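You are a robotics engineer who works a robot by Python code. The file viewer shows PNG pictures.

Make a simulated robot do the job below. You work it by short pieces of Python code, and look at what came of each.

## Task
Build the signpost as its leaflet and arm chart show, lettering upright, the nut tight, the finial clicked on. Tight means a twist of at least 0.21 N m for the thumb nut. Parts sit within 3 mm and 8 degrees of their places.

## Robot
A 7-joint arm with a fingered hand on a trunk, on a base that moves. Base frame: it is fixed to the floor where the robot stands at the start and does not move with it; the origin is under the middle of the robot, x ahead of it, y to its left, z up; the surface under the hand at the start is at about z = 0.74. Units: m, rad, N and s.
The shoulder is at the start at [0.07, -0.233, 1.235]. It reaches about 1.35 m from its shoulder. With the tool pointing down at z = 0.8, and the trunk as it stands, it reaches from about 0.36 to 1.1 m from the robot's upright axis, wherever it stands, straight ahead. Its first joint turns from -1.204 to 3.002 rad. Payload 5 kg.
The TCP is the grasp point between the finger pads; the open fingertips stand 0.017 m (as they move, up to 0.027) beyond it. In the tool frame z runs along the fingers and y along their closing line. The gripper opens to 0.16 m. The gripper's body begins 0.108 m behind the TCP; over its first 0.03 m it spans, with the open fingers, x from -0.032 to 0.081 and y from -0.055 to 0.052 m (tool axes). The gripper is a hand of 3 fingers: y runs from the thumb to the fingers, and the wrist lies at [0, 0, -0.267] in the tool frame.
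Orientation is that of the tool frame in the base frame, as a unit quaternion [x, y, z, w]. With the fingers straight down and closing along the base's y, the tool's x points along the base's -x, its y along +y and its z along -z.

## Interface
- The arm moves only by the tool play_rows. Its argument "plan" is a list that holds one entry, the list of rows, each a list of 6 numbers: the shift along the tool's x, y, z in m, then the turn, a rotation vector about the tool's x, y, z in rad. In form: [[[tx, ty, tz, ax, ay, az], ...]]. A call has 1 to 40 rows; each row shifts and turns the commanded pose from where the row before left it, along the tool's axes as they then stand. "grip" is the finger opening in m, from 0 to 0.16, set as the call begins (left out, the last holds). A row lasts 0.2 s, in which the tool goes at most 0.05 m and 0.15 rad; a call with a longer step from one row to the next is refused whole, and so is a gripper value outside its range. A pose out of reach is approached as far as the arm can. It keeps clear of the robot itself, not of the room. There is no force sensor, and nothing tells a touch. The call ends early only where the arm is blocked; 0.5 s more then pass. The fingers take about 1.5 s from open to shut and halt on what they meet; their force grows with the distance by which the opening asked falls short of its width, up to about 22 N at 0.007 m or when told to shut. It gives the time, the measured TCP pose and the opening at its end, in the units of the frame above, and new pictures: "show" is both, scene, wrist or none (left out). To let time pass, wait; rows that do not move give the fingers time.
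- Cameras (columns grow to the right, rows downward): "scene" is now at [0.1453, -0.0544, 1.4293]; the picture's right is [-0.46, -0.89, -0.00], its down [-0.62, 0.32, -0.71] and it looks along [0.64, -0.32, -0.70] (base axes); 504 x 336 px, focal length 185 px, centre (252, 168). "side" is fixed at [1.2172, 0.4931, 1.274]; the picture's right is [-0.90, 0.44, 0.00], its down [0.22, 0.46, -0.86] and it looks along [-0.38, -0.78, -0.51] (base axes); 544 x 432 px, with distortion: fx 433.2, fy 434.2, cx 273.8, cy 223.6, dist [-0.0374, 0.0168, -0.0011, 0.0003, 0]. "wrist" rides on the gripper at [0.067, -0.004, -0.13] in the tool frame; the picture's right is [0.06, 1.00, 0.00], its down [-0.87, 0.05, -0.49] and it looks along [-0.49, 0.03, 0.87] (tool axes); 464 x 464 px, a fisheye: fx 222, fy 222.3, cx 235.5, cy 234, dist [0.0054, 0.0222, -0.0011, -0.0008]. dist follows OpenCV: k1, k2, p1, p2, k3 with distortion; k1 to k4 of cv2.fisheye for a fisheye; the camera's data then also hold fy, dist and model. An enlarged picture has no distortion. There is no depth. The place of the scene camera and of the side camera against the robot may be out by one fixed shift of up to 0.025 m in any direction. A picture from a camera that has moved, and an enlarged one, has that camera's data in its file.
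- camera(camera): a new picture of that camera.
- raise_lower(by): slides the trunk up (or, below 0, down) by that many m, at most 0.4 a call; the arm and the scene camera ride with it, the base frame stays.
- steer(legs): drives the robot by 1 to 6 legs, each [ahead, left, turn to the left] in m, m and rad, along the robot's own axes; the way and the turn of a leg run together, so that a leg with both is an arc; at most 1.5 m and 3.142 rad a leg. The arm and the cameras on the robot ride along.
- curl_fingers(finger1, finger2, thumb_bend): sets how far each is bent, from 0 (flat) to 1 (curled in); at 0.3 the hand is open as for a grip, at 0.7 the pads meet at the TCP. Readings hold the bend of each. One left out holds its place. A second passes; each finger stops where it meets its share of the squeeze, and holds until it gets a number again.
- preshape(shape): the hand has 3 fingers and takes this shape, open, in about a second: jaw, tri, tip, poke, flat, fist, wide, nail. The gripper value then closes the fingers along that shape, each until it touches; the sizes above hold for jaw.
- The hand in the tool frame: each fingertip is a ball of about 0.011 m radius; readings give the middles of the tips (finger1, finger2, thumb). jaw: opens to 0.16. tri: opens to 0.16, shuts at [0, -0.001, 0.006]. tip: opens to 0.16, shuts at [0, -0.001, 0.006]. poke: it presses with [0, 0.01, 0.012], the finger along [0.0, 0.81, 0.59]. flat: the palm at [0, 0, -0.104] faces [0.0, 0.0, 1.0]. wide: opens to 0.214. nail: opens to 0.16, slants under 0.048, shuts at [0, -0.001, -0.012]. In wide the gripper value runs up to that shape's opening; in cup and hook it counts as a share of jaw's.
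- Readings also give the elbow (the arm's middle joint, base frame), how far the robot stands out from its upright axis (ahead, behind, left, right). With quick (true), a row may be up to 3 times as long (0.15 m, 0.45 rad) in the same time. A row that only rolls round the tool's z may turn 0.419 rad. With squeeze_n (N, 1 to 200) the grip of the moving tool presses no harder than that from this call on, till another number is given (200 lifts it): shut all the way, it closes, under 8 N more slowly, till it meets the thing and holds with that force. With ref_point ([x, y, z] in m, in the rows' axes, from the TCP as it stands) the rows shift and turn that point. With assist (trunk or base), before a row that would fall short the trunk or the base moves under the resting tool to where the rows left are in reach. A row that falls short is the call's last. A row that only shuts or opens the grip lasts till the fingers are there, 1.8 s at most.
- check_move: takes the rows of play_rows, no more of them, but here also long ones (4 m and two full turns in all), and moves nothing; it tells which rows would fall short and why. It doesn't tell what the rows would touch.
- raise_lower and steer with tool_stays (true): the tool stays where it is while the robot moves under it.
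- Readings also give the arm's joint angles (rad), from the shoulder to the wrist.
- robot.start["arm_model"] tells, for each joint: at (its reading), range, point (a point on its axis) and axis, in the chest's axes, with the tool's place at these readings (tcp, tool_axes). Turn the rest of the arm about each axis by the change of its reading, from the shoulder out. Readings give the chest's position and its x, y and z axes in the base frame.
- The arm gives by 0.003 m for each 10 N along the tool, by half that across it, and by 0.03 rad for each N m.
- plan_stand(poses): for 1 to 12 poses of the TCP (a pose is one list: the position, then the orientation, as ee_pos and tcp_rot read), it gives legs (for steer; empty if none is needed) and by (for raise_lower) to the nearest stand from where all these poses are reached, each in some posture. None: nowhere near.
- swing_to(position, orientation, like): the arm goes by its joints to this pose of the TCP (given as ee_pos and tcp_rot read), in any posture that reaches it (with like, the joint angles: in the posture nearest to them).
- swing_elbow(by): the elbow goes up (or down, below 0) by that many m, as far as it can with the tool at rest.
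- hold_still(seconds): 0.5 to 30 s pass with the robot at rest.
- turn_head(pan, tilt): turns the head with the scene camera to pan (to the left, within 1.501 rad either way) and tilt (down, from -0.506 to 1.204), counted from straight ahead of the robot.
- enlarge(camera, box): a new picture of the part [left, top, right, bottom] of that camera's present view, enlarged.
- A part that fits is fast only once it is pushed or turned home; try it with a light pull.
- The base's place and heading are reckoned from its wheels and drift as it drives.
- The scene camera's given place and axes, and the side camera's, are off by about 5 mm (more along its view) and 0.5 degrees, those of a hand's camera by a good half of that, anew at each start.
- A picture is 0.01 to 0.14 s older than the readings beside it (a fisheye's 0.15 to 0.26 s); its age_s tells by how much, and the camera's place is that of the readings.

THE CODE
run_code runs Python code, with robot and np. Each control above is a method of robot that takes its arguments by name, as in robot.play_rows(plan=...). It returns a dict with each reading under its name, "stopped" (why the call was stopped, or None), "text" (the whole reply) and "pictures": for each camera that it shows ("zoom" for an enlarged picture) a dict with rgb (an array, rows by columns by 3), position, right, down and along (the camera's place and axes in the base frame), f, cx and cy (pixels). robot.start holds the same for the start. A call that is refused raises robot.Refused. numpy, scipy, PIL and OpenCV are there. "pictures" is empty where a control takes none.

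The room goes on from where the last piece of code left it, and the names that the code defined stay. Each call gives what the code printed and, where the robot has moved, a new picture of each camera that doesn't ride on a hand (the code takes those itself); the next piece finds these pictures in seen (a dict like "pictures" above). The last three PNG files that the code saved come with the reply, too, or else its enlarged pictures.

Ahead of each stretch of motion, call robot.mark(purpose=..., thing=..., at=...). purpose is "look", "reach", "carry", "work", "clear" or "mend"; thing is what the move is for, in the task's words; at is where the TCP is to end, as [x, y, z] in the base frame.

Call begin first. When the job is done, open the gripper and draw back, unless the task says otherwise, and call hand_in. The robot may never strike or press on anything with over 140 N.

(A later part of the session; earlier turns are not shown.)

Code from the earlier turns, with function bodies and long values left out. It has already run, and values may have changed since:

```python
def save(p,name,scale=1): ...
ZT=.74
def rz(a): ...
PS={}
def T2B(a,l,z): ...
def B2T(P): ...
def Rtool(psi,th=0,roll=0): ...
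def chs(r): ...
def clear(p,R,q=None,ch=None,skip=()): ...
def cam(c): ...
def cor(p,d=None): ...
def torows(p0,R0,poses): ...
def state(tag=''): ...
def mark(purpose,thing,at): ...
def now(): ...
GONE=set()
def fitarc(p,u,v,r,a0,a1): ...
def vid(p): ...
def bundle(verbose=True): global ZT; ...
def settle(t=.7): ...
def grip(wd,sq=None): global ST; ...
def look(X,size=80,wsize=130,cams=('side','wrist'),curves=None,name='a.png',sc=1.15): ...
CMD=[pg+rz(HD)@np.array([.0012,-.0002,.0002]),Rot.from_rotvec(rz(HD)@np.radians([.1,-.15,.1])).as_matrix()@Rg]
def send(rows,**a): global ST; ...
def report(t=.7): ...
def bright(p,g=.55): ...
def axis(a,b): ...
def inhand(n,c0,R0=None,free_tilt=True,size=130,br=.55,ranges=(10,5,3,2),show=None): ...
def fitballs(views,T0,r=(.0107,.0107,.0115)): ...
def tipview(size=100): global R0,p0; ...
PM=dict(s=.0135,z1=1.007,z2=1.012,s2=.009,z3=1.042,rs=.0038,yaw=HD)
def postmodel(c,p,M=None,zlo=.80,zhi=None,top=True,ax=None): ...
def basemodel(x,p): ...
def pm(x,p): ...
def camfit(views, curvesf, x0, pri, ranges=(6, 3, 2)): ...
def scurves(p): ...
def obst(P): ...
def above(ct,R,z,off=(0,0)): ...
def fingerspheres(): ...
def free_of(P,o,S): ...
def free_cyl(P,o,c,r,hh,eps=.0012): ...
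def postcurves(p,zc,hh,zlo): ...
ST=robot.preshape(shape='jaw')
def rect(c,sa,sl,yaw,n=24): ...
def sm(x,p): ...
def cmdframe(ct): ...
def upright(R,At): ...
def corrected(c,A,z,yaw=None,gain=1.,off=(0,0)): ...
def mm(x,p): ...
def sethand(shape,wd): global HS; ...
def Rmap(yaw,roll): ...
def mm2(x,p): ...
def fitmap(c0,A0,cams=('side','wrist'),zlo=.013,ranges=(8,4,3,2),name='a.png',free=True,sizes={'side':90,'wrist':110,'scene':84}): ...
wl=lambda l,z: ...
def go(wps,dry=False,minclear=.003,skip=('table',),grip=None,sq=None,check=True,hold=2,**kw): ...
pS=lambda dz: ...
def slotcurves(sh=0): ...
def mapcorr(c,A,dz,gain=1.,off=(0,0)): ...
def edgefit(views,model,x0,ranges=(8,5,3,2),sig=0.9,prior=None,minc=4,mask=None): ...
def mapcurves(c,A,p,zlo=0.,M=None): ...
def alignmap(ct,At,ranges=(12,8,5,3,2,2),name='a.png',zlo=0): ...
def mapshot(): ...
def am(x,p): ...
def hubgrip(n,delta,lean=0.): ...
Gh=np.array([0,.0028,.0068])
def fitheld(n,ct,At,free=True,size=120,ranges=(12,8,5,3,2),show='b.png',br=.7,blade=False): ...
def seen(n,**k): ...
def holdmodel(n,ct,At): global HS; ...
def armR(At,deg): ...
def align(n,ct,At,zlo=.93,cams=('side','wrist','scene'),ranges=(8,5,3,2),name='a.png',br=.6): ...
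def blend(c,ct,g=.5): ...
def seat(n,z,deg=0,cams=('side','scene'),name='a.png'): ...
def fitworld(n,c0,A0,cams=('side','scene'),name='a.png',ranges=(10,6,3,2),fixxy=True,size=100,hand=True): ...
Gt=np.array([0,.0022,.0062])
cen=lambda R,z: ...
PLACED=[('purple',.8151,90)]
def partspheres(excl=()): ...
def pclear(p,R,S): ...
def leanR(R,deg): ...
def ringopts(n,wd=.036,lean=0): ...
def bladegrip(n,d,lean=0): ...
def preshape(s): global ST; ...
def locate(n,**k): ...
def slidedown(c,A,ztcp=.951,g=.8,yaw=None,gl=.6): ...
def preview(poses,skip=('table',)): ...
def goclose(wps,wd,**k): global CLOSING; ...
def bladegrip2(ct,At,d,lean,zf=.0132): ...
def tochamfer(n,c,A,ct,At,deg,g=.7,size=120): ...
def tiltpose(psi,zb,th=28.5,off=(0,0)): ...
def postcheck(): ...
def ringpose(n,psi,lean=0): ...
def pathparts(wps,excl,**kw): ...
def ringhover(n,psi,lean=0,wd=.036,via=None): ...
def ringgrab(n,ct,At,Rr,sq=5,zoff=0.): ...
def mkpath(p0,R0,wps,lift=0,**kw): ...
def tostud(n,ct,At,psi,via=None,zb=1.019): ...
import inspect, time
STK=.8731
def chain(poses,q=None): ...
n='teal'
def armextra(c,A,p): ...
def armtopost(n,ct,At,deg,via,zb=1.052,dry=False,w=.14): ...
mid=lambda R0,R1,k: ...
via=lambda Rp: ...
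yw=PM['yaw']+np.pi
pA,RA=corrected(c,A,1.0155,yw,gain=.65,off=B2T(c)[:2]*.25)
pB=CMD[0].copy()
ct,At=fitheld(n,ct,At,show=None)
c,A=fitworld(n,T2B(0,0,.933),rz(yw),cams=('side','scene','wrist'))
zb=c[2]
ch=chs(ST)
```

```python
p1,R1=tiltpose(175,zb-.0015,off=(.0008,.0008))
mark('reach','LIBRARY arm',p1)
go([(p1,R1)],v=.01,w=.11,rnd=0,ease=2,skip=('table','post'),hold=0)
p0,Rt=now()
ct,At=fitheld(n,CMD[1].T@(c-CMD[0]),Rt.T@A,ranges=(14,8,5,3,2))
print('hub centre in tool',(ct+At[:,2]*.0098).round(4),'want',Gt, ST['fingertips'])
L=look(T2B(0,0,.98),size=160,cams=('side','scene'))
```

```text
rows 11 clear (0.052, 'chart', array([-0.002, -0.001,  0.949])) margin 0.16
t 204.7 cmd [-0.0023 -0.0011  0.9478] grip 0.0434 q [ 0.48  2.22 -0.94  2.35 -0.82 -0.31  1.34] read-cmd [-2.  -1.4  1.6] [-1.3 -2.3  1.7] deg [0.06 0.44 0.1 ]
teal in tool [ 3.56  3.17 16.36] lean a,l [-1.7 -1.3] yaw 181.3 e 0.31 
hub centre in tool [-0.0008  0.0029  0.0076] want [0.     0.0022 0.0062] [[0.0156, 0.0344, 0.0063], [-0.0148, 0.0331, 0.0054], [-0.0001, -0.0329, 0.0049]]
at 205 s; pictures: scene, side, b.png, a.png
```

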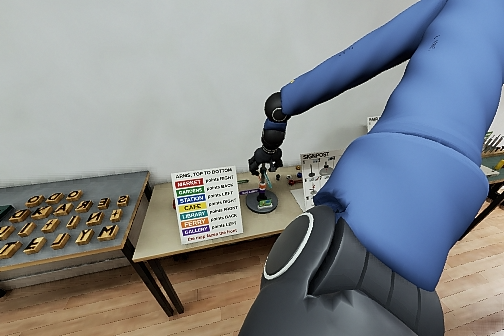

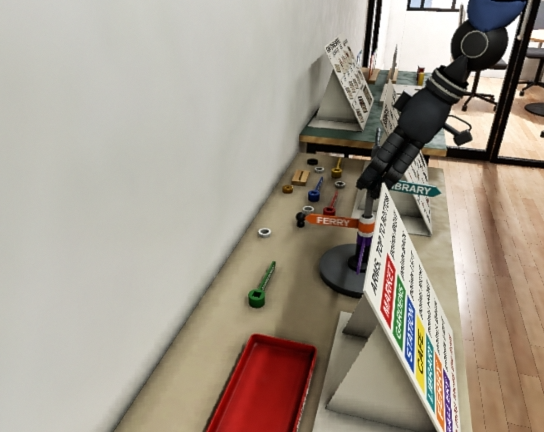

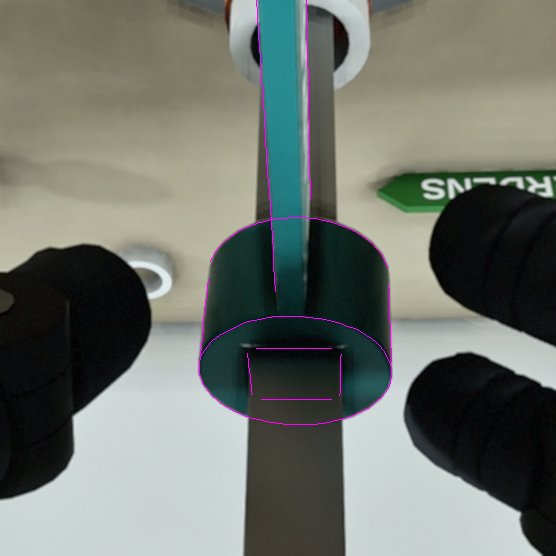

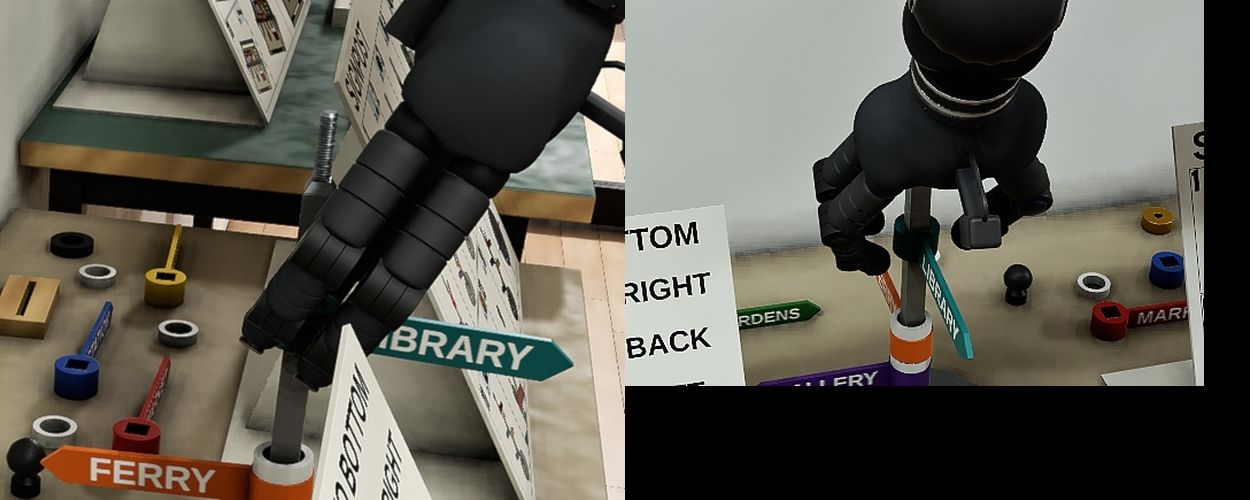

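```python
grip(0,sq=8); sethand('jaw',.027)
ct,At=fitheld(n,ct,At,show=None)
c,A=fitworld(n,T2B(0,0,zb),rz(yw),cams=('scene','wrist'))
dz=(c[2]*.5+zb*.5)-STK; pB=CMD[0]-[0,0,dz]; print(dz)
mark('carry','LIBRARY arm',pB)
go([(pB,CMD[1])],v=.011,ease=2.5,rnd=0,skip=('table','post'),hold=0)
ct,At=fitheld(n,ct,At)
c,A=fitworld(n,T2B(0,0,STK),rz(yw),cams=('side','scene'))
```

```text
t 206.2 grip 0.0256 bend [0.64, 0.64, 0.64] tips [[14.9, 22.0, 6.2], [-15.4, 23.8, 5.3], [-0.5, -21.3, 4.5]] tcp [-0.0026 -0.0024  0.949 ] None
teal in tool [ 6.33  2.82 15.67] lean a,l [ 3.8 -0.4] yaw 181.0 e 0.66 
teal at [-0.0002 -0.0001  0.9322] lean [3.1 0.2] yaw 180.0 e 0.56
0.060023275764196304
rows 8 clear (0.058, 'chart', array([-0.002, -0.001,  0.945])) margin 0.16
t 208.0 cmd [-0.0023 -0.0011  0.8878] grip 0.0255 q [ 0.47  2.14 -1.02  2.33 -0.77 -0.42  1.31] read-cmd [-0.5 -2.9  4.7] [-0.6 -2.4  4.4] deg [0.29 0.24 0.01]
teal in tool [ 8.33  3.63 16.1 ] lean a,l [ 3.3 -1.1] yaw 179.9 e 0.66 
teal at [ 0.0001 -0.0004  0.8726] lean [-1.1  1.9] yaw 179.5 e 0.36
at 208 s; pictures: scene, side, b.png, a.png
```

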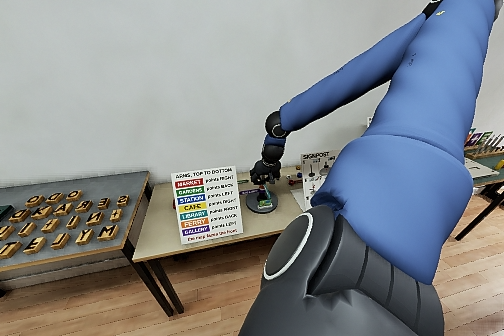

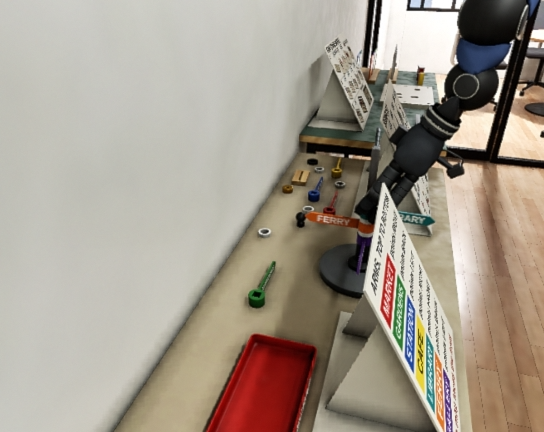

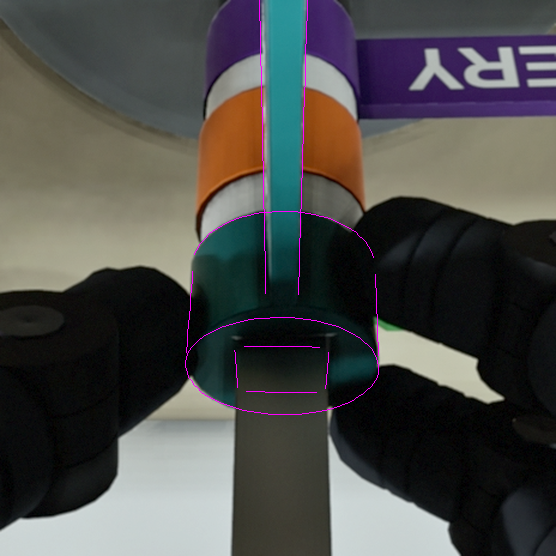

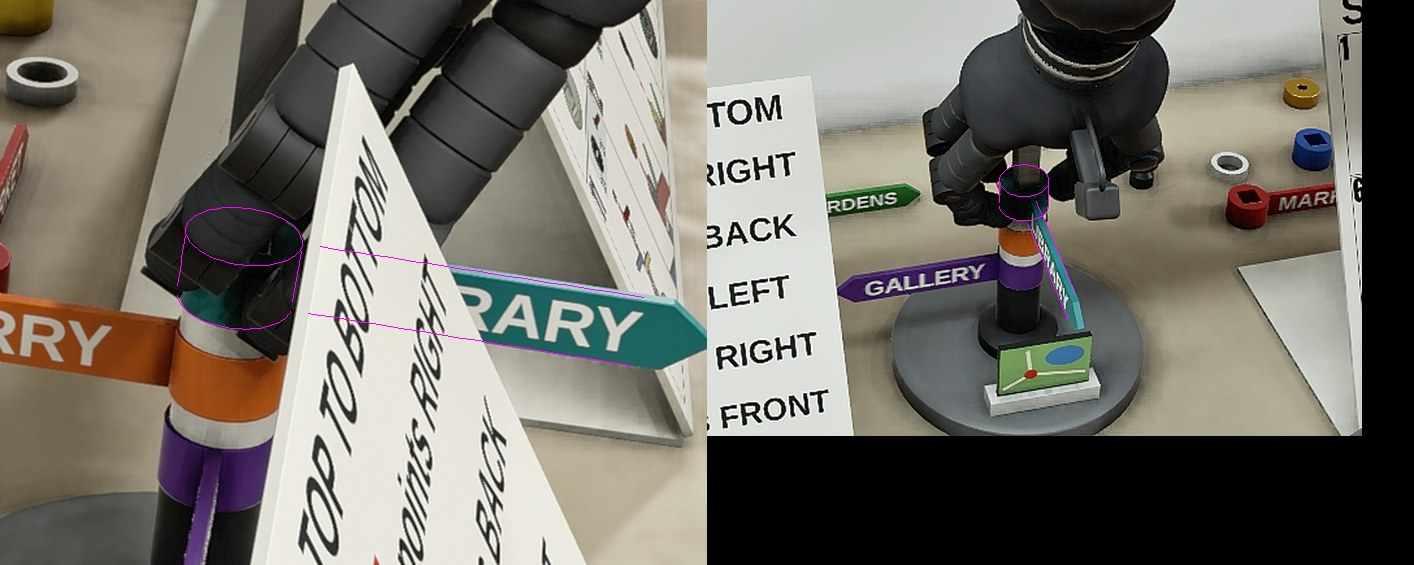

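```python
mark('clear','LIBRARY arm',CMD[0])
preshape('nail'); PLACED.append(('teal',STK,180)); STK+=.0199
c,A=fitworld('teal',T2B(0,0,STK-.0199),rz(yw),cams=('side','scene'))
pr,Rr=ringpose('r5',170,3)
via=[(CMD[0]+[0,0,.07],CMD[1]),(T2B(0,0,1.075),mid(CMD[1],Rr,.6)),(T2B(.09,-.035,1.07),Rr),(T2B(.19,-.07,.95),Rr)]
wps=via+[(pr+[0,0,.12],Rr),(pr+[0,0,.035],Rr)]
CLOSING=(.159,.036); go(wps,dry=True,v=.04,ease=3.5); CLOSING=None
sethand('nail',.036); print(clear(pr,Rr,skip=('table',)),pclear(pr,Rr,partspheres(('r5',))))
```

```text
teal at [-0.0006 -0.0002  0.8739] lean [-2.8  0.9] yaw 180.2 e 0.32
rows 19 clear (0.007, 'wall', array([ 0.232, -0.083,  0.818])) margin 0.17
(0.007, 'wall') 0.036884497407289996
at 209 s; pictures: scene, side, a.png
```

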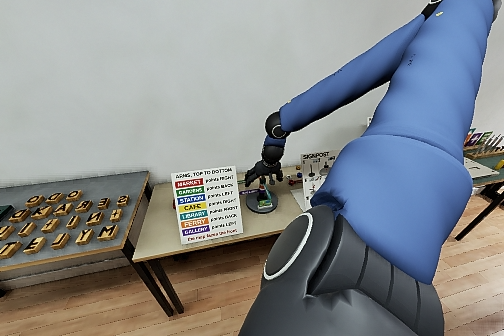

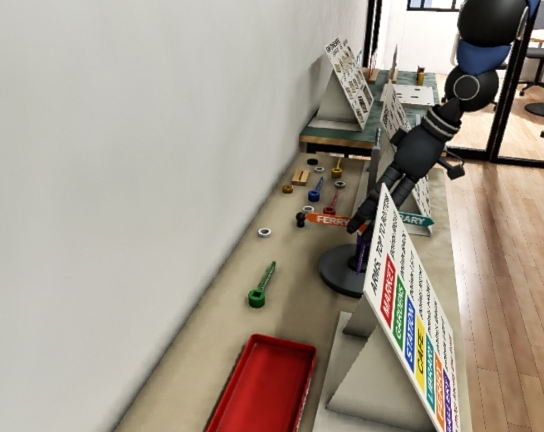

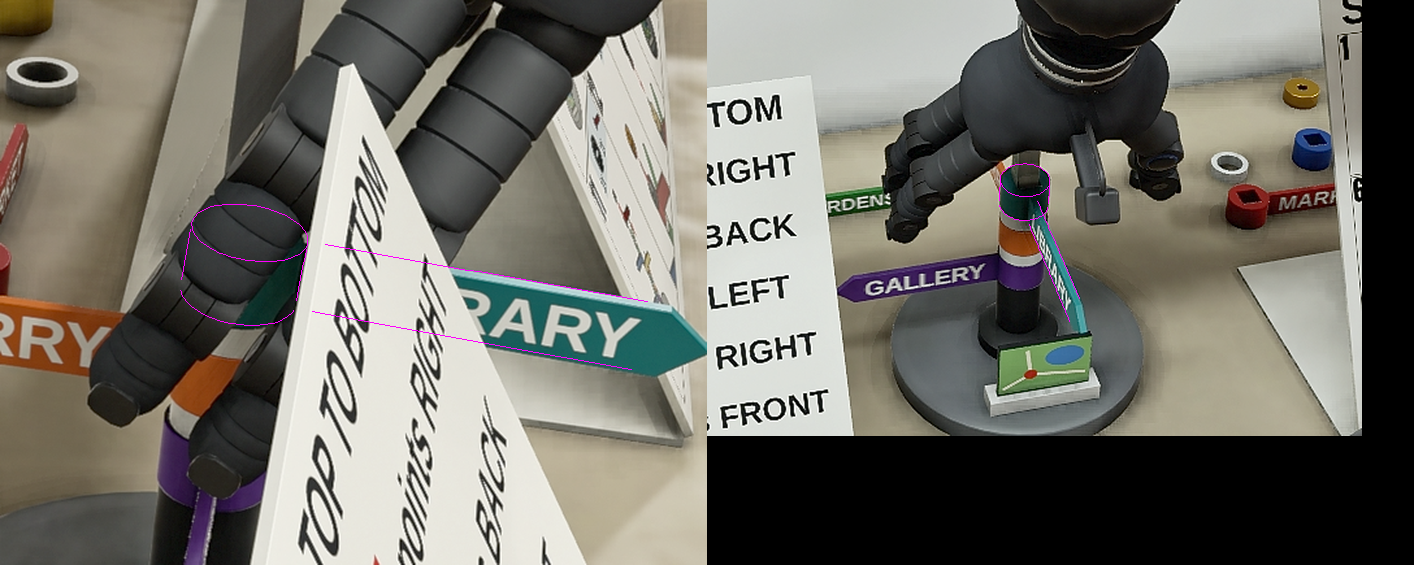

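```python
mark('reach','spacer ring',pr)
ct,At,Rr=ringhover('r5',170,3.5,.036,via)
look(PS['r5']+[0,0,.1],size=220,cams=('side',))
```

```text
parts 0.0091
rows 19 clear (0.008, 'chart', array([-0.002, -0.001,  0.896])) margin 0.17
t 213.3 cmd [ 0.2315 -0.0829  0.7764] grip 0.0361 q [-0.2   1.84 -0.48  1.38 -0.89  0.34  0.96] read-cmd [-0.8 -2.4  0.7] [-0.  -2.1  1.2] deg [-0.29  0.49  0.12]
r5 in tool [ 1.2   4.02 36.44] lean a,l [-0.  0.] yaw  e 0.25 
[ 0.2333 -0.0787  0.74  ] [ 0.2318 -0.0809  0.7397]
at 213 s; pictures: scene, side, b.png, a.png
```

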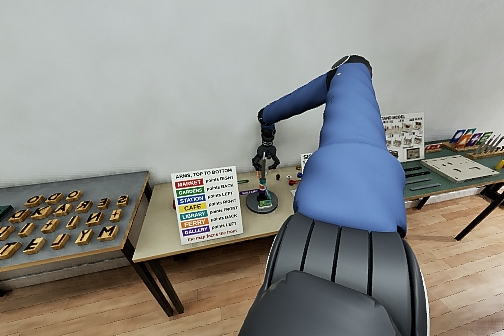

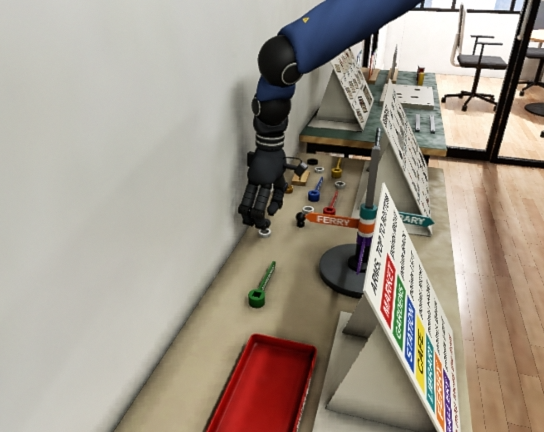

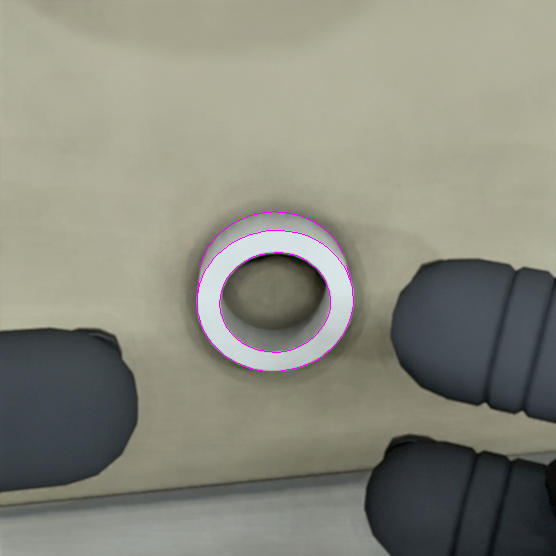

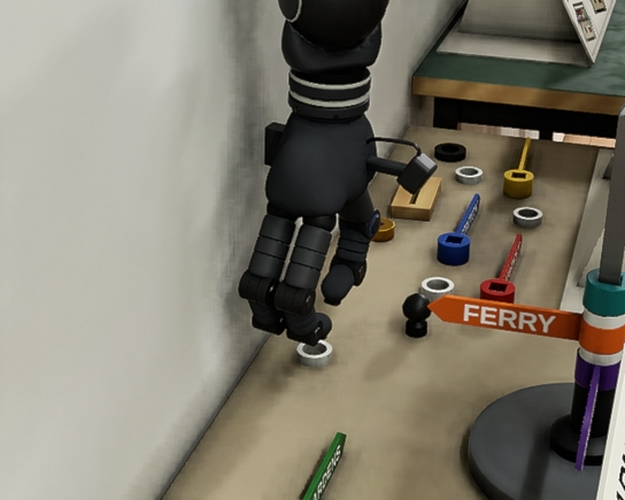

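```python
ct,At=ringgrab('r5',ct,At,Rr,zoff=.0008)
```

```text
rows 6 clear (0.006, 'wall', array([ 0.233, -0.081,  0.747])) margin 0.57
t 214.9 cmd [ 0.233  -0.0807  0.7404] grip 0.0361 q [-0.28  1.78 -0.39  1.35 -0.9   0.3   0.94] read-cmd [-1.  -2.6  1.6] [-0.5 -2.6  0.2] deg [-0.21  0.52  0.12]
r5 in tool [-0.4   1.43  0.62] lean a,l [ 0.  -0.1] yaw  e 0.26 
[[0.015, 0.0284, -0.0117], [-0.0148, 0.0284, -0.0116], [-0.0002, -0.0305, -0.0135]]
t 216.8 grip 0.0164 bend [0.71, 0.71, 0.55] tips [[15.8, 18.6, -10.7], [-14.9, 18.0, -11.5], [0.2, -23.0, -13.4]] tcp [ 0.2309 -0.0837  0.7411] None
r5 in tool [-0.23  0.71  1.26] lean a,l [-0.   0.6] yaw  e 0.22
at 217 s; pictures: scene, side, b.png
```

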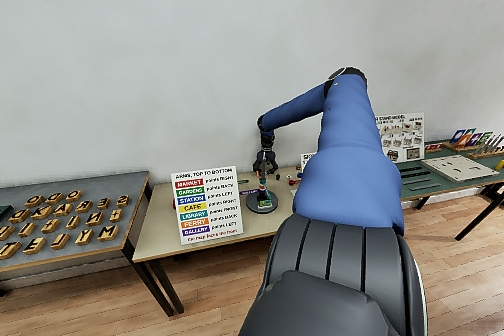

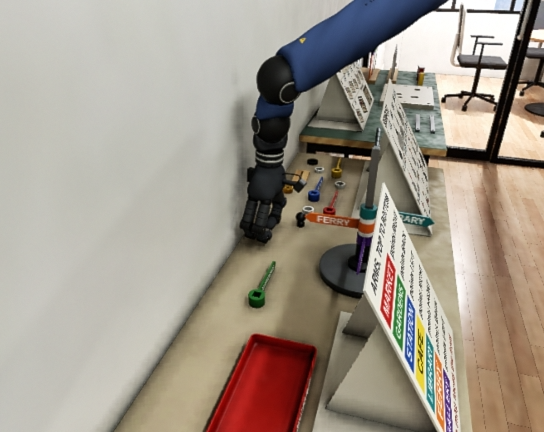

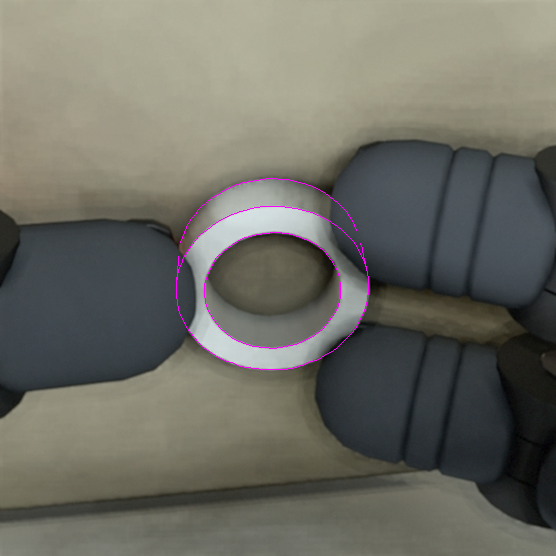

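```python
Rp=upright(Rtool(-92),At)
via=[(T2B(.21,-.076,.87),CMD[1]),(T2B(.125,-.048,1.04),mid(CMD[1],Rp,.45)),(T2B(.045,-.018,1.09),mid(CMD[1],Rp,.88))]
print([clear(p,R,skip=('table',)) for p,R in mkpath(*CMD,via,rnd=.025,ease=4,lift=2,w=.14)])
mark('carry','spacer ring',T2B(0,0,.951))
ct,At,c,A=tostud('r5',ct,At,-92,via)
```

```text
[(0.006, 'wall'), (0.006, 'wall'), (0.008, 'wall'), (0.012, 'wall'), (0.02, 'wall'), (0.028, 'wall'), (0.041, 'wall'), (0.054, 'wall'), (0.067, 'wall'), (0.081, 'wall'), (0.077, 'post'), (0.069, 'post'), (0.055, 'post'), (0.045, 'post'), (0.04, 'post'), (0.04, 'post'), (0.043, 'post'), (0.046, 'post'), (0.048, 'post'), (0.048, 'post')]
parts 0.0396
rows 22 clear (0.004, 'post', array([0.001, 0.001, 1.025])) margin 0.06
t 221.9 cmd [0.0006 0.0006 1.0202] grip 0.0165 q [ 0.3   2.3  -0.74  2.04 -0.91  0.5  -0.42] read-cmd [ 0.3 -2.4  2.2] [-0.1 -2.1  2.8] deg [0.24 0.26 0.22]
r5 in tool [-0.08  0.41  1.06] lean a,l [0.4 0.7] yaw  e 0.25 
part offset a,l mm [-0.09 -1.11] z 1.0214 lean deg [0.7 0.7] yaw 140.2 e 0.25 shifts [ 0.5 -0.5  0. ] [0.  0.2 0. ] by cmd [ 0.2  0.7 -2.2]
at 222 s; pictures: scene, side, a.png
```

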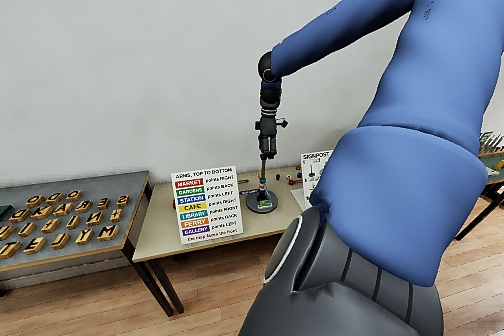

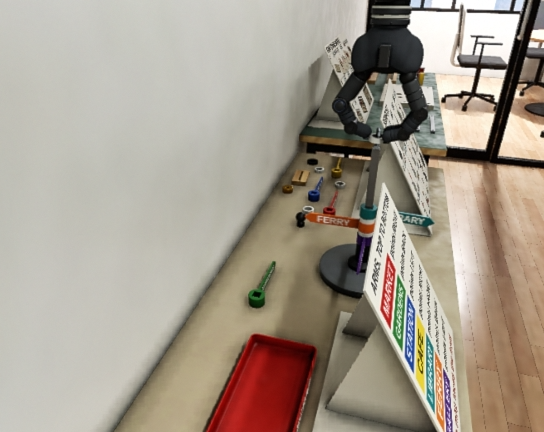

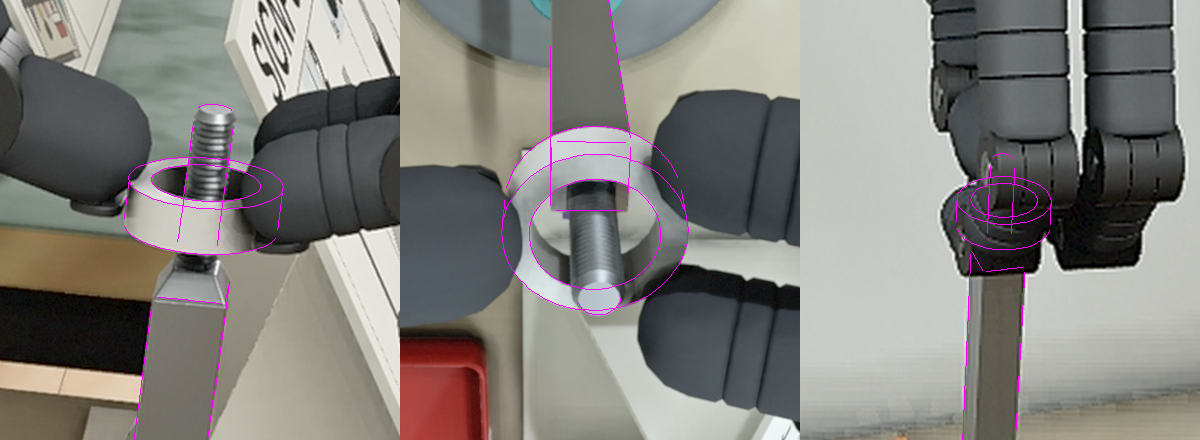

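```python
slidedown(c,A,g=.7)
ct2,At2=fitheld('r5',ct,At)
assert np.linalg.norm(ct2-ct)<.003
mark('clear','spacer ring',CMD[0])
preshape('jaw'); time.sleep(.5)
c,A=fitworld('r5',T2B(0,0,STK),np.eye(3),size=90)
n='yellow'; sethand('jaw',.036); S=partspheres((n,)); ch=chs(ST)
for d in (-90,-38,38,60,75,90,110,142):
  for lean in (0,):
    Rh=hubgrip(n,d,lean); ph=PS[n]+[0,0,.0145]-Rh@Gh
    wps=[(T2B(0,0,1.09),CMD[1]),(ph+[0,0,.3],Rh),(ph,Rh)]
    q,e=chain(mkpath(*CMD,wps))
    cl=min(clear(ph+[0,0,z],Rh,q if z==0 else None,ch,skip=('table',)) for z in (0,.05,.1,.2))
    print(d,lean,cl,round(pclear(ph,Rh,S),3),'q',q.round(2),round(e,4))
```

```text
rows 9 clear (0.101, 'chart', array([0.001, 0.001, 0.967])) margin 0.27
t 223.9 cmd [0.0007 0.0014 0.951 ] grip 0.0166 q [ 0.3   2.22 -0.81  2.06 -0.86  0.39 -0.4 ] read-cmd [-2.  -1.9  4. ] [-1.2 -2.3  3.8] deg [0.12 0.21 0.18]
r5 in tool [-0.14 -0.18  1.07] lean a,l [0.2 0.5] yaw  e 0.24 
r5 at [0.0001 0.0007 0.8922] lean [-2.3  0.5] yaw 42.2 e 0.28
-90 0 (0.013, 'leaf') 0.007 q [ 0.92  1.86 -1.72  1.05 -0.95  0.52  1.72] 0.0
-38 0 (0.024, 'leaf') 0.018 q [ 0.81  1.86 -1.68  1.06 -0.87  0.56  0.87] 0.0
38 0 (0.028, 'leaf') 0.012 q [ 0.6   1.86 -1.61  1.08 -0.72  0.63 -0.34] 0.0
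60 0 (0.019, 'leaf') 0.006 q [ 0.53  1.87 -1.58  1.09 -0.67  0.65 -0.68] 0.0
75 0 (0.018, 'leaf') 0.005 q [ 0.48  1.87 -1.57  1.1  -0.63  0.66 -0.92] 0.0
90 0 (0.019, 'leaf') 0.009 q [ 0.43  1.87 -1.55  1.11 -0.59  0.68 -1.15] 0.0
110 0 (0.019, 'leaf') 0.018 q [ 0.36  1.88 -1.53  1.12 -0.53  0.69 -1.45] 0.0
142 0 (0.032, 'leaf') 0.018 q [ 0.25  1.89 -1.5   1.14 -0.43  0.71 -1.93] 0.0
at 225 s; pictures: scene, side, b.png, a.png
```

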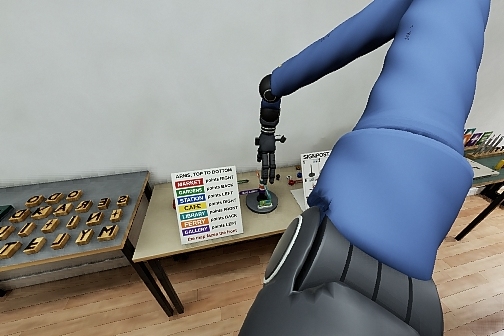

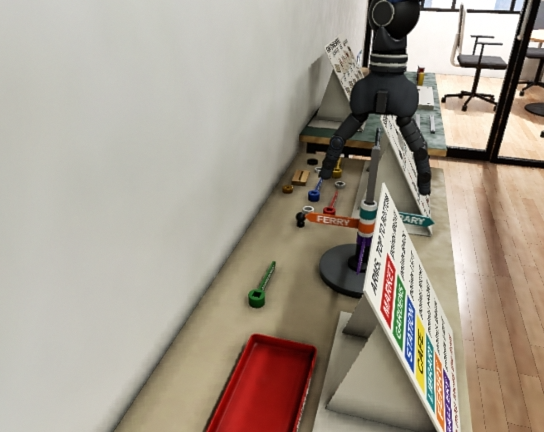

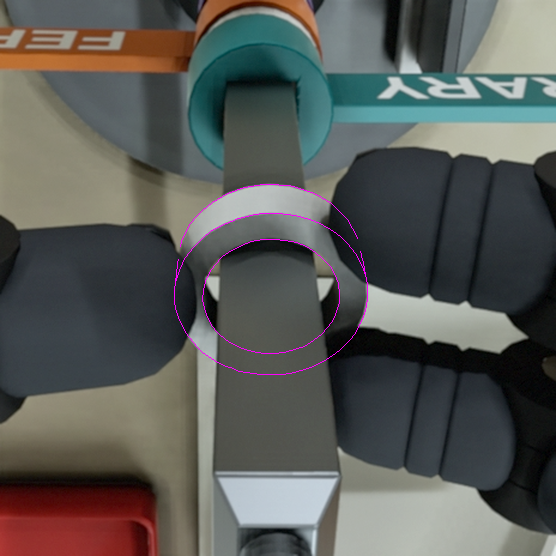

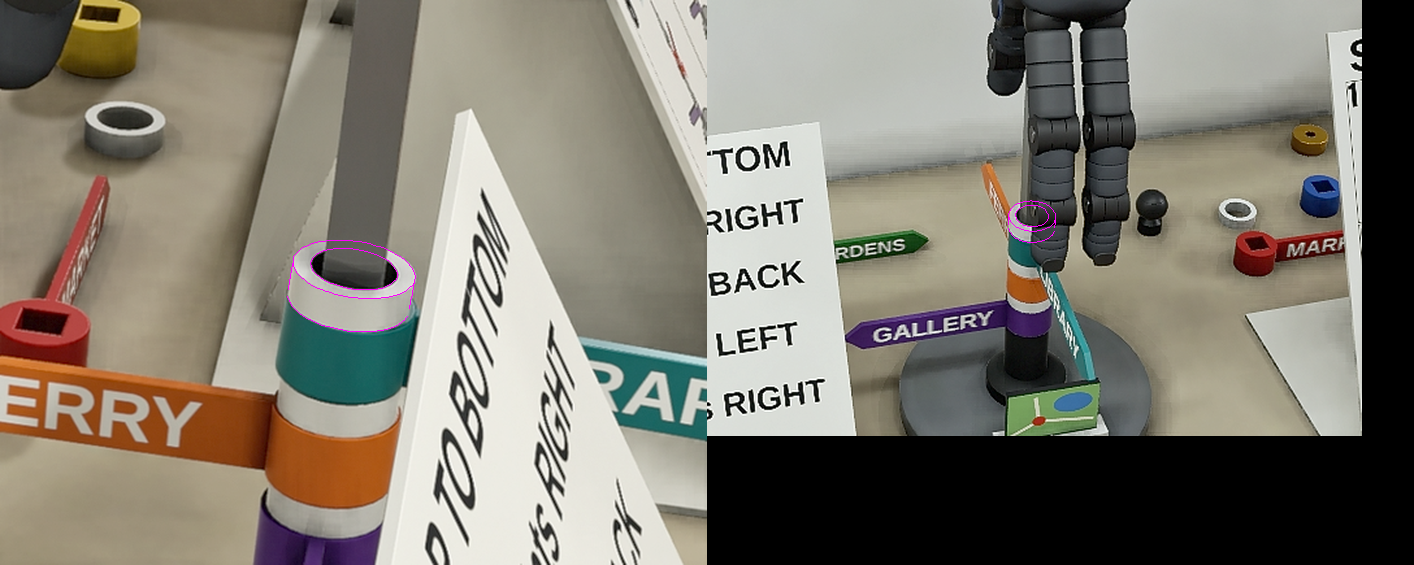

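```python
STK=.9020
def armhover(n,d,lean,via,wd=.036,dry=False):
    Rh=hubgrip(n,d,lean); ph=PS[n]+[0,0,.0148]-Rh@Gh
    wps=via(Rh,ph)+[(ph+[0,0,.13],Rh),(ph+[0,0,.04],Rh)]
    sethand('jaw',wd); print('parts',pathparts(wps[1:]+[(ph,Rh)],(n,)) ,'end',clear(ph,Rh,skip=('table',)),pclear(ph,Rh,partspheres((n,))))
    if dry:
        global CLOSING
        CLOSING=(ST['grip_width'],wd); go(wps,dry=True,v=.045,ease=3.5,rnd=.03); CLOSING=None; return
    mark('reach',NM[n],ph)
    goclose(wps,wd,v=.045,ease=3.5,rnd=.03,sq=200)
    ct,At=locate(n,show='b.png'); print(B2T(cmdframe(ct)),B2T(PS[n])); return ct,At,Rh
NM={'yellow':'CAFE arm','blue':'STATION arm','green':'GARDENS arm','red':'MARKET arm'}
n='yellow'
via=lambda Rh,ph:[(T2B(.002,-.006,1.03),CMD[1]),(T2B(.10,-.12,1.08),mid(CMD[1],Rh,.5)),(T2B(.138,-.40,.98),Rh)]
ct,At,Rh=armhover(n,105,0,via)
```

```text
parts 0.0155 end (0.018, 'leaf') 0.015490090458162076
rows 20 clear (0.013, 'post', array([0.001, 0.001, 0.96 ])) margin 0.22
t 230.0 cmd [ 0.1287 -0.4576  0.8013] grip 0.0358 q [ 0.29  1.96 -1.48  1.18 -0.51  0.72 -1.34] read-cmd [-1.1 -0.8  3.2] [-0.7 -2.3  3. ] deg [0.1  0.34 0.09]
yellow in tool [-0.16 -1.44 63.56] lean a,l [0. 0.] yaw -86.2 e 0.35 
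[ 0.13   -0.457   0.7378] [ 0.126  -0.4584  0.7397]
at 230 s; pictures: scene, side, b.png
```

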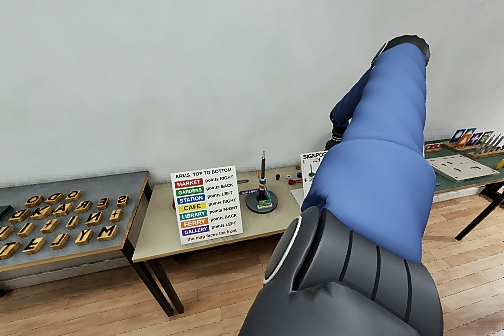

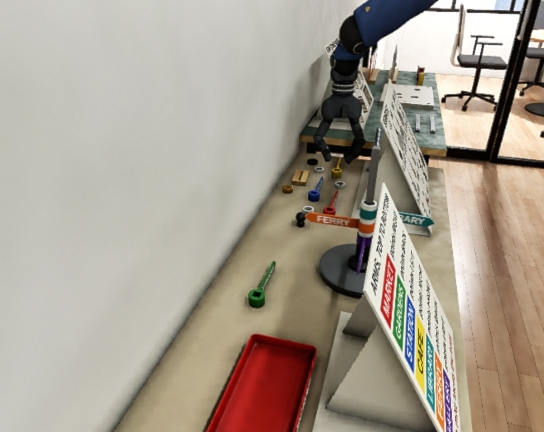

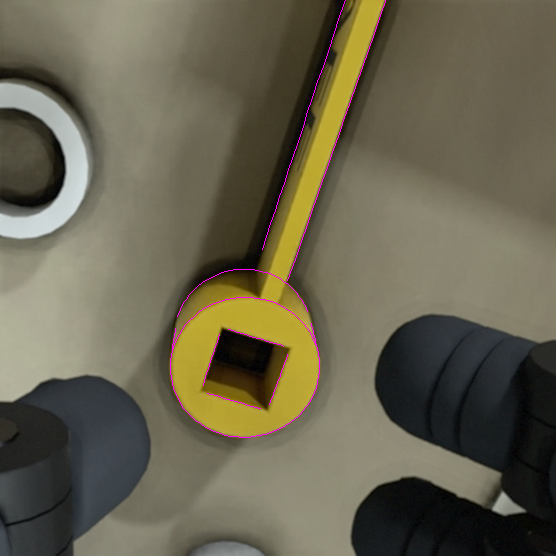

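```python
w=cor(cam('wrist')); save(w,'a.png',1.8)
def armdown(n,ct,At,Rh,zg=.0142):
    cw=cmdframe(ct); cw[2]=cw[2]*.6+(ZT-.001)*.4; cw[:2]=cw[:2]*.85+PS[n][:2]*.15
    ph=cw+[0,0,zg]-Rh@Gh
    go([(ph+[0,0,.02],Rh),(ph,Rh)],v=.014,ease=2.5,rnd=.004,hold=0,minclear=0.002)
    ct,At=fitheld(n,Rh.T@(cw-ph),At,free=False,ranges=(10,6,4,2),show='b.png'); print(ST['fingertips'], 'want',Gh+Rh.T@[0,0,-.0142])
    return ct,At
ct,At=armdown(n,ct,At,Rh)
```

```text
rows 6 clear (0.021, 'leaf', array([ 0.132, -0.456,  0.759])) margin 0.62
t 231.6 cmd [ 0.1321 -0.4563  0.7592] grip 0.0358 q [ 0.32  1.89 -1.51  1.13 -0.51  0.7  -1.34] read-cmd [-2.3 -2.   1.1] [-1.7 -2.5  1.2] deg [0.11 0.39 0.06]
yellow in tool [-0.27  2.85 19.16] lean a,l [ 0.1 -0. ] yaw -86.2 e 0.38 
[[0.0152, 0.0302, 0.0058], [-0.0152, 0.0275, 0.0059], [0.0005, -0.0296, 0.0051]] want [0.     0.0028 0.021 ]
at 232 s; pictures: scene, side, a.png, b.png
```

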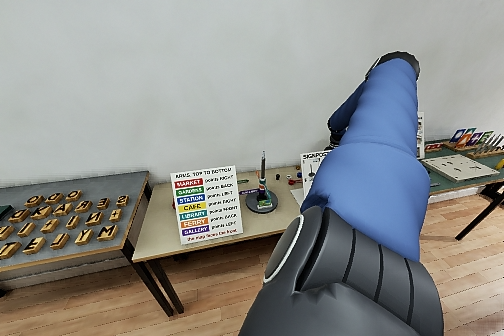

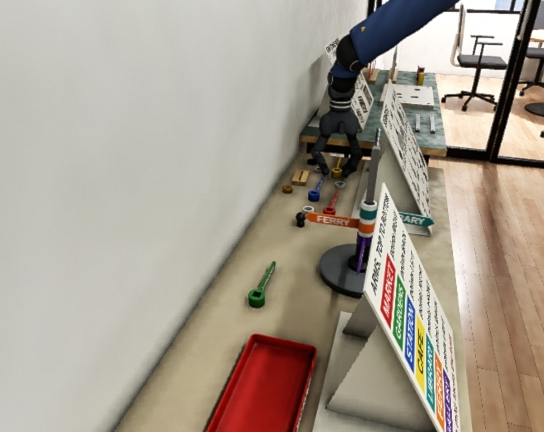

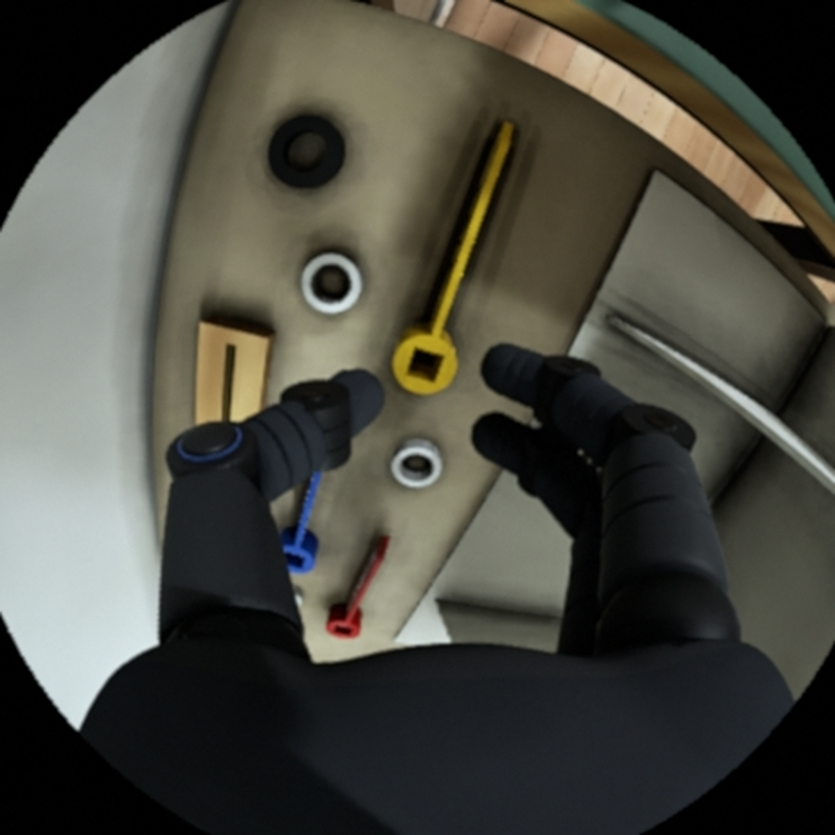

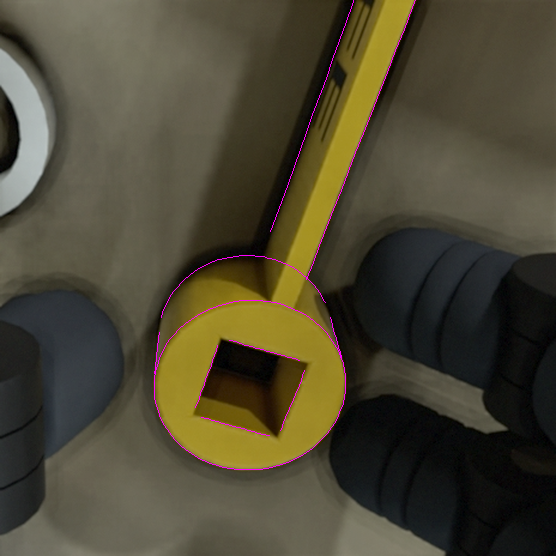

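```python
grip(0,sq=12); GONE.add(n); sethand('jaw',.027)
ct,At=fitheld(n,ct,At,ranges=(12,8,5,3,2),show=None)
assert .02<ST['grip_width']<.028
via=lambda Rp:[(T2B(.138,-.44,.87),CMD[1]),(T2B(.125,-.26,1.06),CMD[1]),(T2B(.045,-.08,1.11),Rp)]
mark('carry',NM[n],T2B(0,0,.952))
Rp=armtopost(n,ct,At,-90,via)
ct,At=fitheld(n,ct,At); c,A=align(n,ct,At)
```

```text
t 232.7 grip 0.0223 bend [0.65, 0.64, 0.64] tips [[15.4, 20.7, 5.9], [-14.4, 22.3, 4.8], [-0.7, -23.9, 4.8]] tcp [ 0.1297 -0.4582  0.7602] None
yellow in tool [ 0.14  2.35 18.96] lean a,l [0.4 0.8] yaw -85.9 e 0.39 
parts 
rows 21 clear (0.003, 'post', array([0.002, 0.001, 1.071])) margin 0.13
t 238.1 cmd [0.0021 0.0013 1.071 ] grip 0.0208 q [ 0.34  2.32 -0.66  2.03 -1.04  0.53 -0.73] read-cmd [-1.8 -0.9  2.7] [-1.2 -1.5  3.8] deg [0.15 0.24 0.24]
yellow in tool [-0.76  3.3  19.05] lean a,l [ 0.  -2.3] yaw -88.9 e 0.37 
part offset a,l mm [-2.96  1.7 ] z 1.0541 lean deg [-0.6 -2. ] yaw -89.5 e 0.4 shifts [-0.  -1.1  0.4] [0.1 0.  0.2] by cmd [-1.2  1.5 -2.2]
at 238 s; pictures: scene, side, b.png, a.png
```

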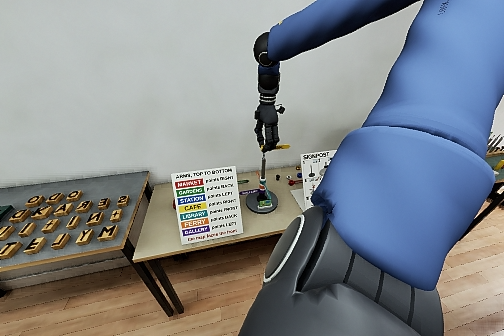

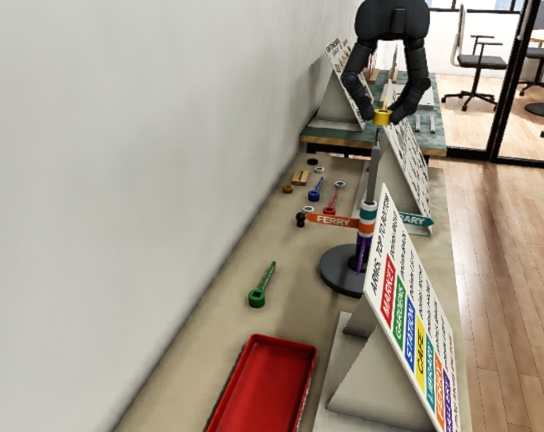

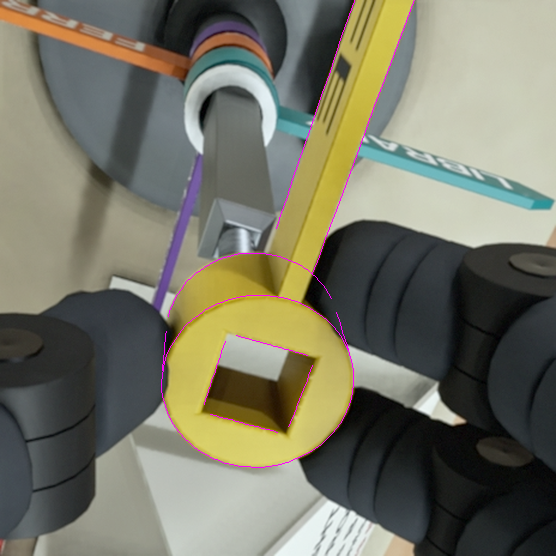

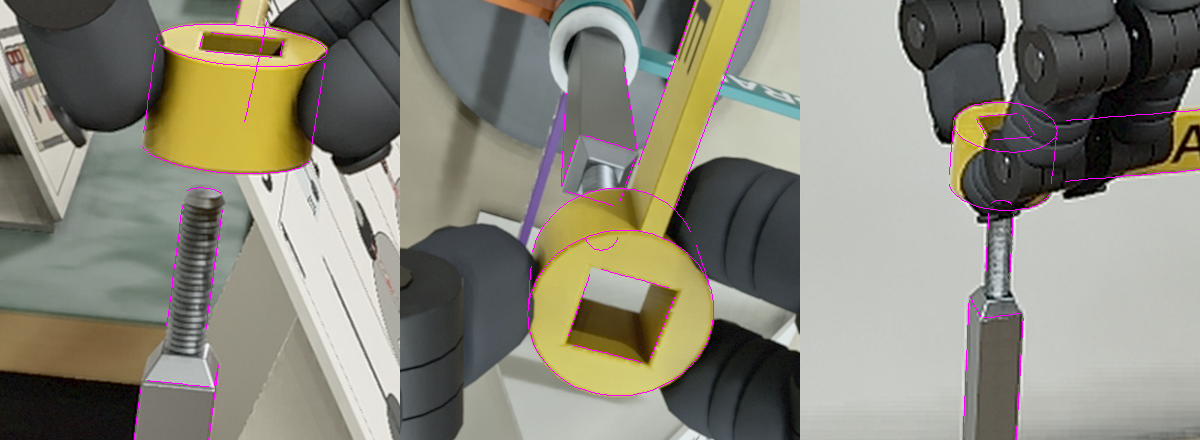

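```python
ct,At,c,A=tochamfer(n,c,A,ct,At,-90)
```

```text
rows 7 clear (0.061, 'leaf', array([0.005, 0.   , 1.037])) margin 0.25
t 240.0 cmd [0.0048 0.0002 1.0355] grip 0.0208 q [ 0.3   2.28 -0.67  2.03 -1.03  0.48 -0.71] read-cmd [-2.2 -2.5  2.2] [-0.7 -4.5  2.2] deg [0.42 0.24 0.33]
yellow in tool [ 0.02  3.36 18.21] lean a,l [0.7 0.8] yaw -89.0 e 0.3 
part offset a,l mm [-0.83 -3.02] z 1.0186 lean deg [0.1 0.5] yaw -89.3 e 0.36 shifts [ 0.  -0.1  0.7] [-0.3  0.2 -0.5] by cmd [ 1.3 -0.9 -1.3]
at 240 s; pictures: scene, side, a.png
```

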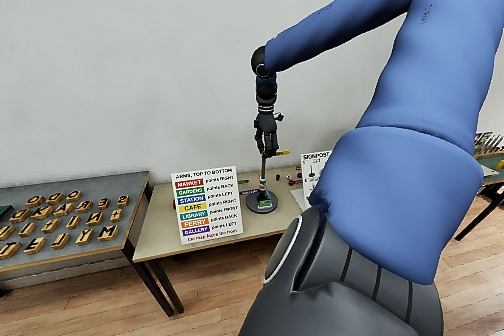

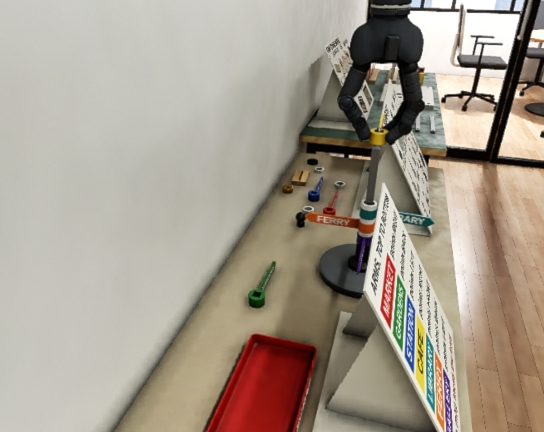

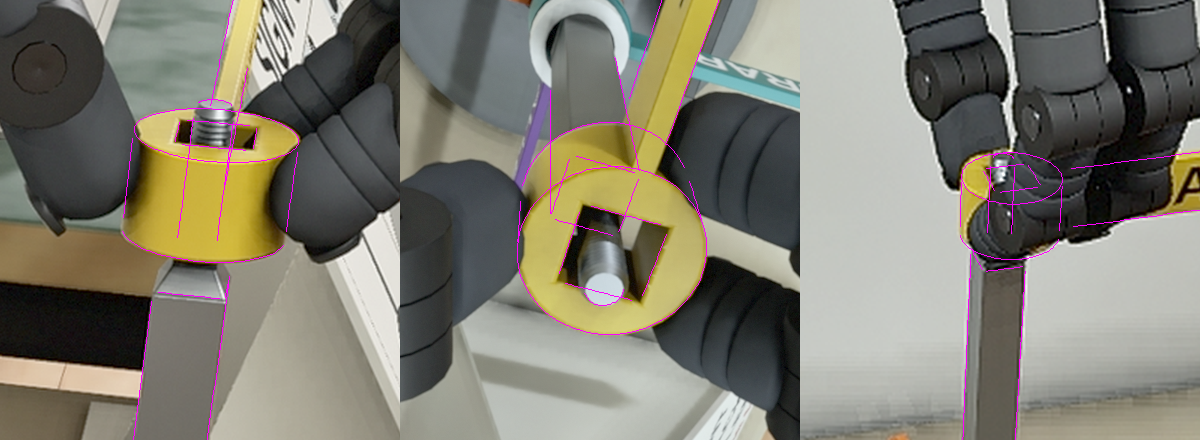

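```python
def onsquare(n,c,A,ct,At,deg,g=.75,gl=.6,dz=.028):
    yw=PM['yaw']+np.radians(deg)
    pA,RA=corrected(c,A,1.0160,yw,gain=gl,off=B2T(c)[:2]*(1-g)); pB=pA.copy(); pB[2]-=dz
    go([(pA,RA),(pB,RA)],v=.009,w=.02,ease=2.5,rnd=0,skip=('table','post'),hold=0)
    ct,At=fitheld(n,ct,At,show=None); c,A=align(n,ct,At); return ct,At,c,A
ct,At,c,A=onsquare(n,c,A,ct,At,-90)
```

```text
rows 7 clear (0.058, 'leaf', array([0.005, 0.002, 1.01 ])) margin 0.29
t 241.7 cmd [0.0054 0.0024 1.0049] grip 0.0209 q [ 0.29  2.24 -0.69  2.04 -1.02  0.43 -0.68] read-cmd [-1.6 -2.7  2.4] [-1.9 -2.6  3.1] deg [0.09 0.45 0.07]
yellow in tool [ 0.4   3.55 18.11] lean a,l [1.5 2.8] yaw -89.4 e 0.37 
part offset a,l mm [-0.82 -0.13] z 0.9892 lean deg [1.1 2.7] yaw -89.7 e 0.41 shifts [ 1.  -1.4 -0.4] [ 0.2 -0.   0.4] by cmd [ 1.9  0.9 -2.4]
at 242 s; pictures: scene, side, a.png
```

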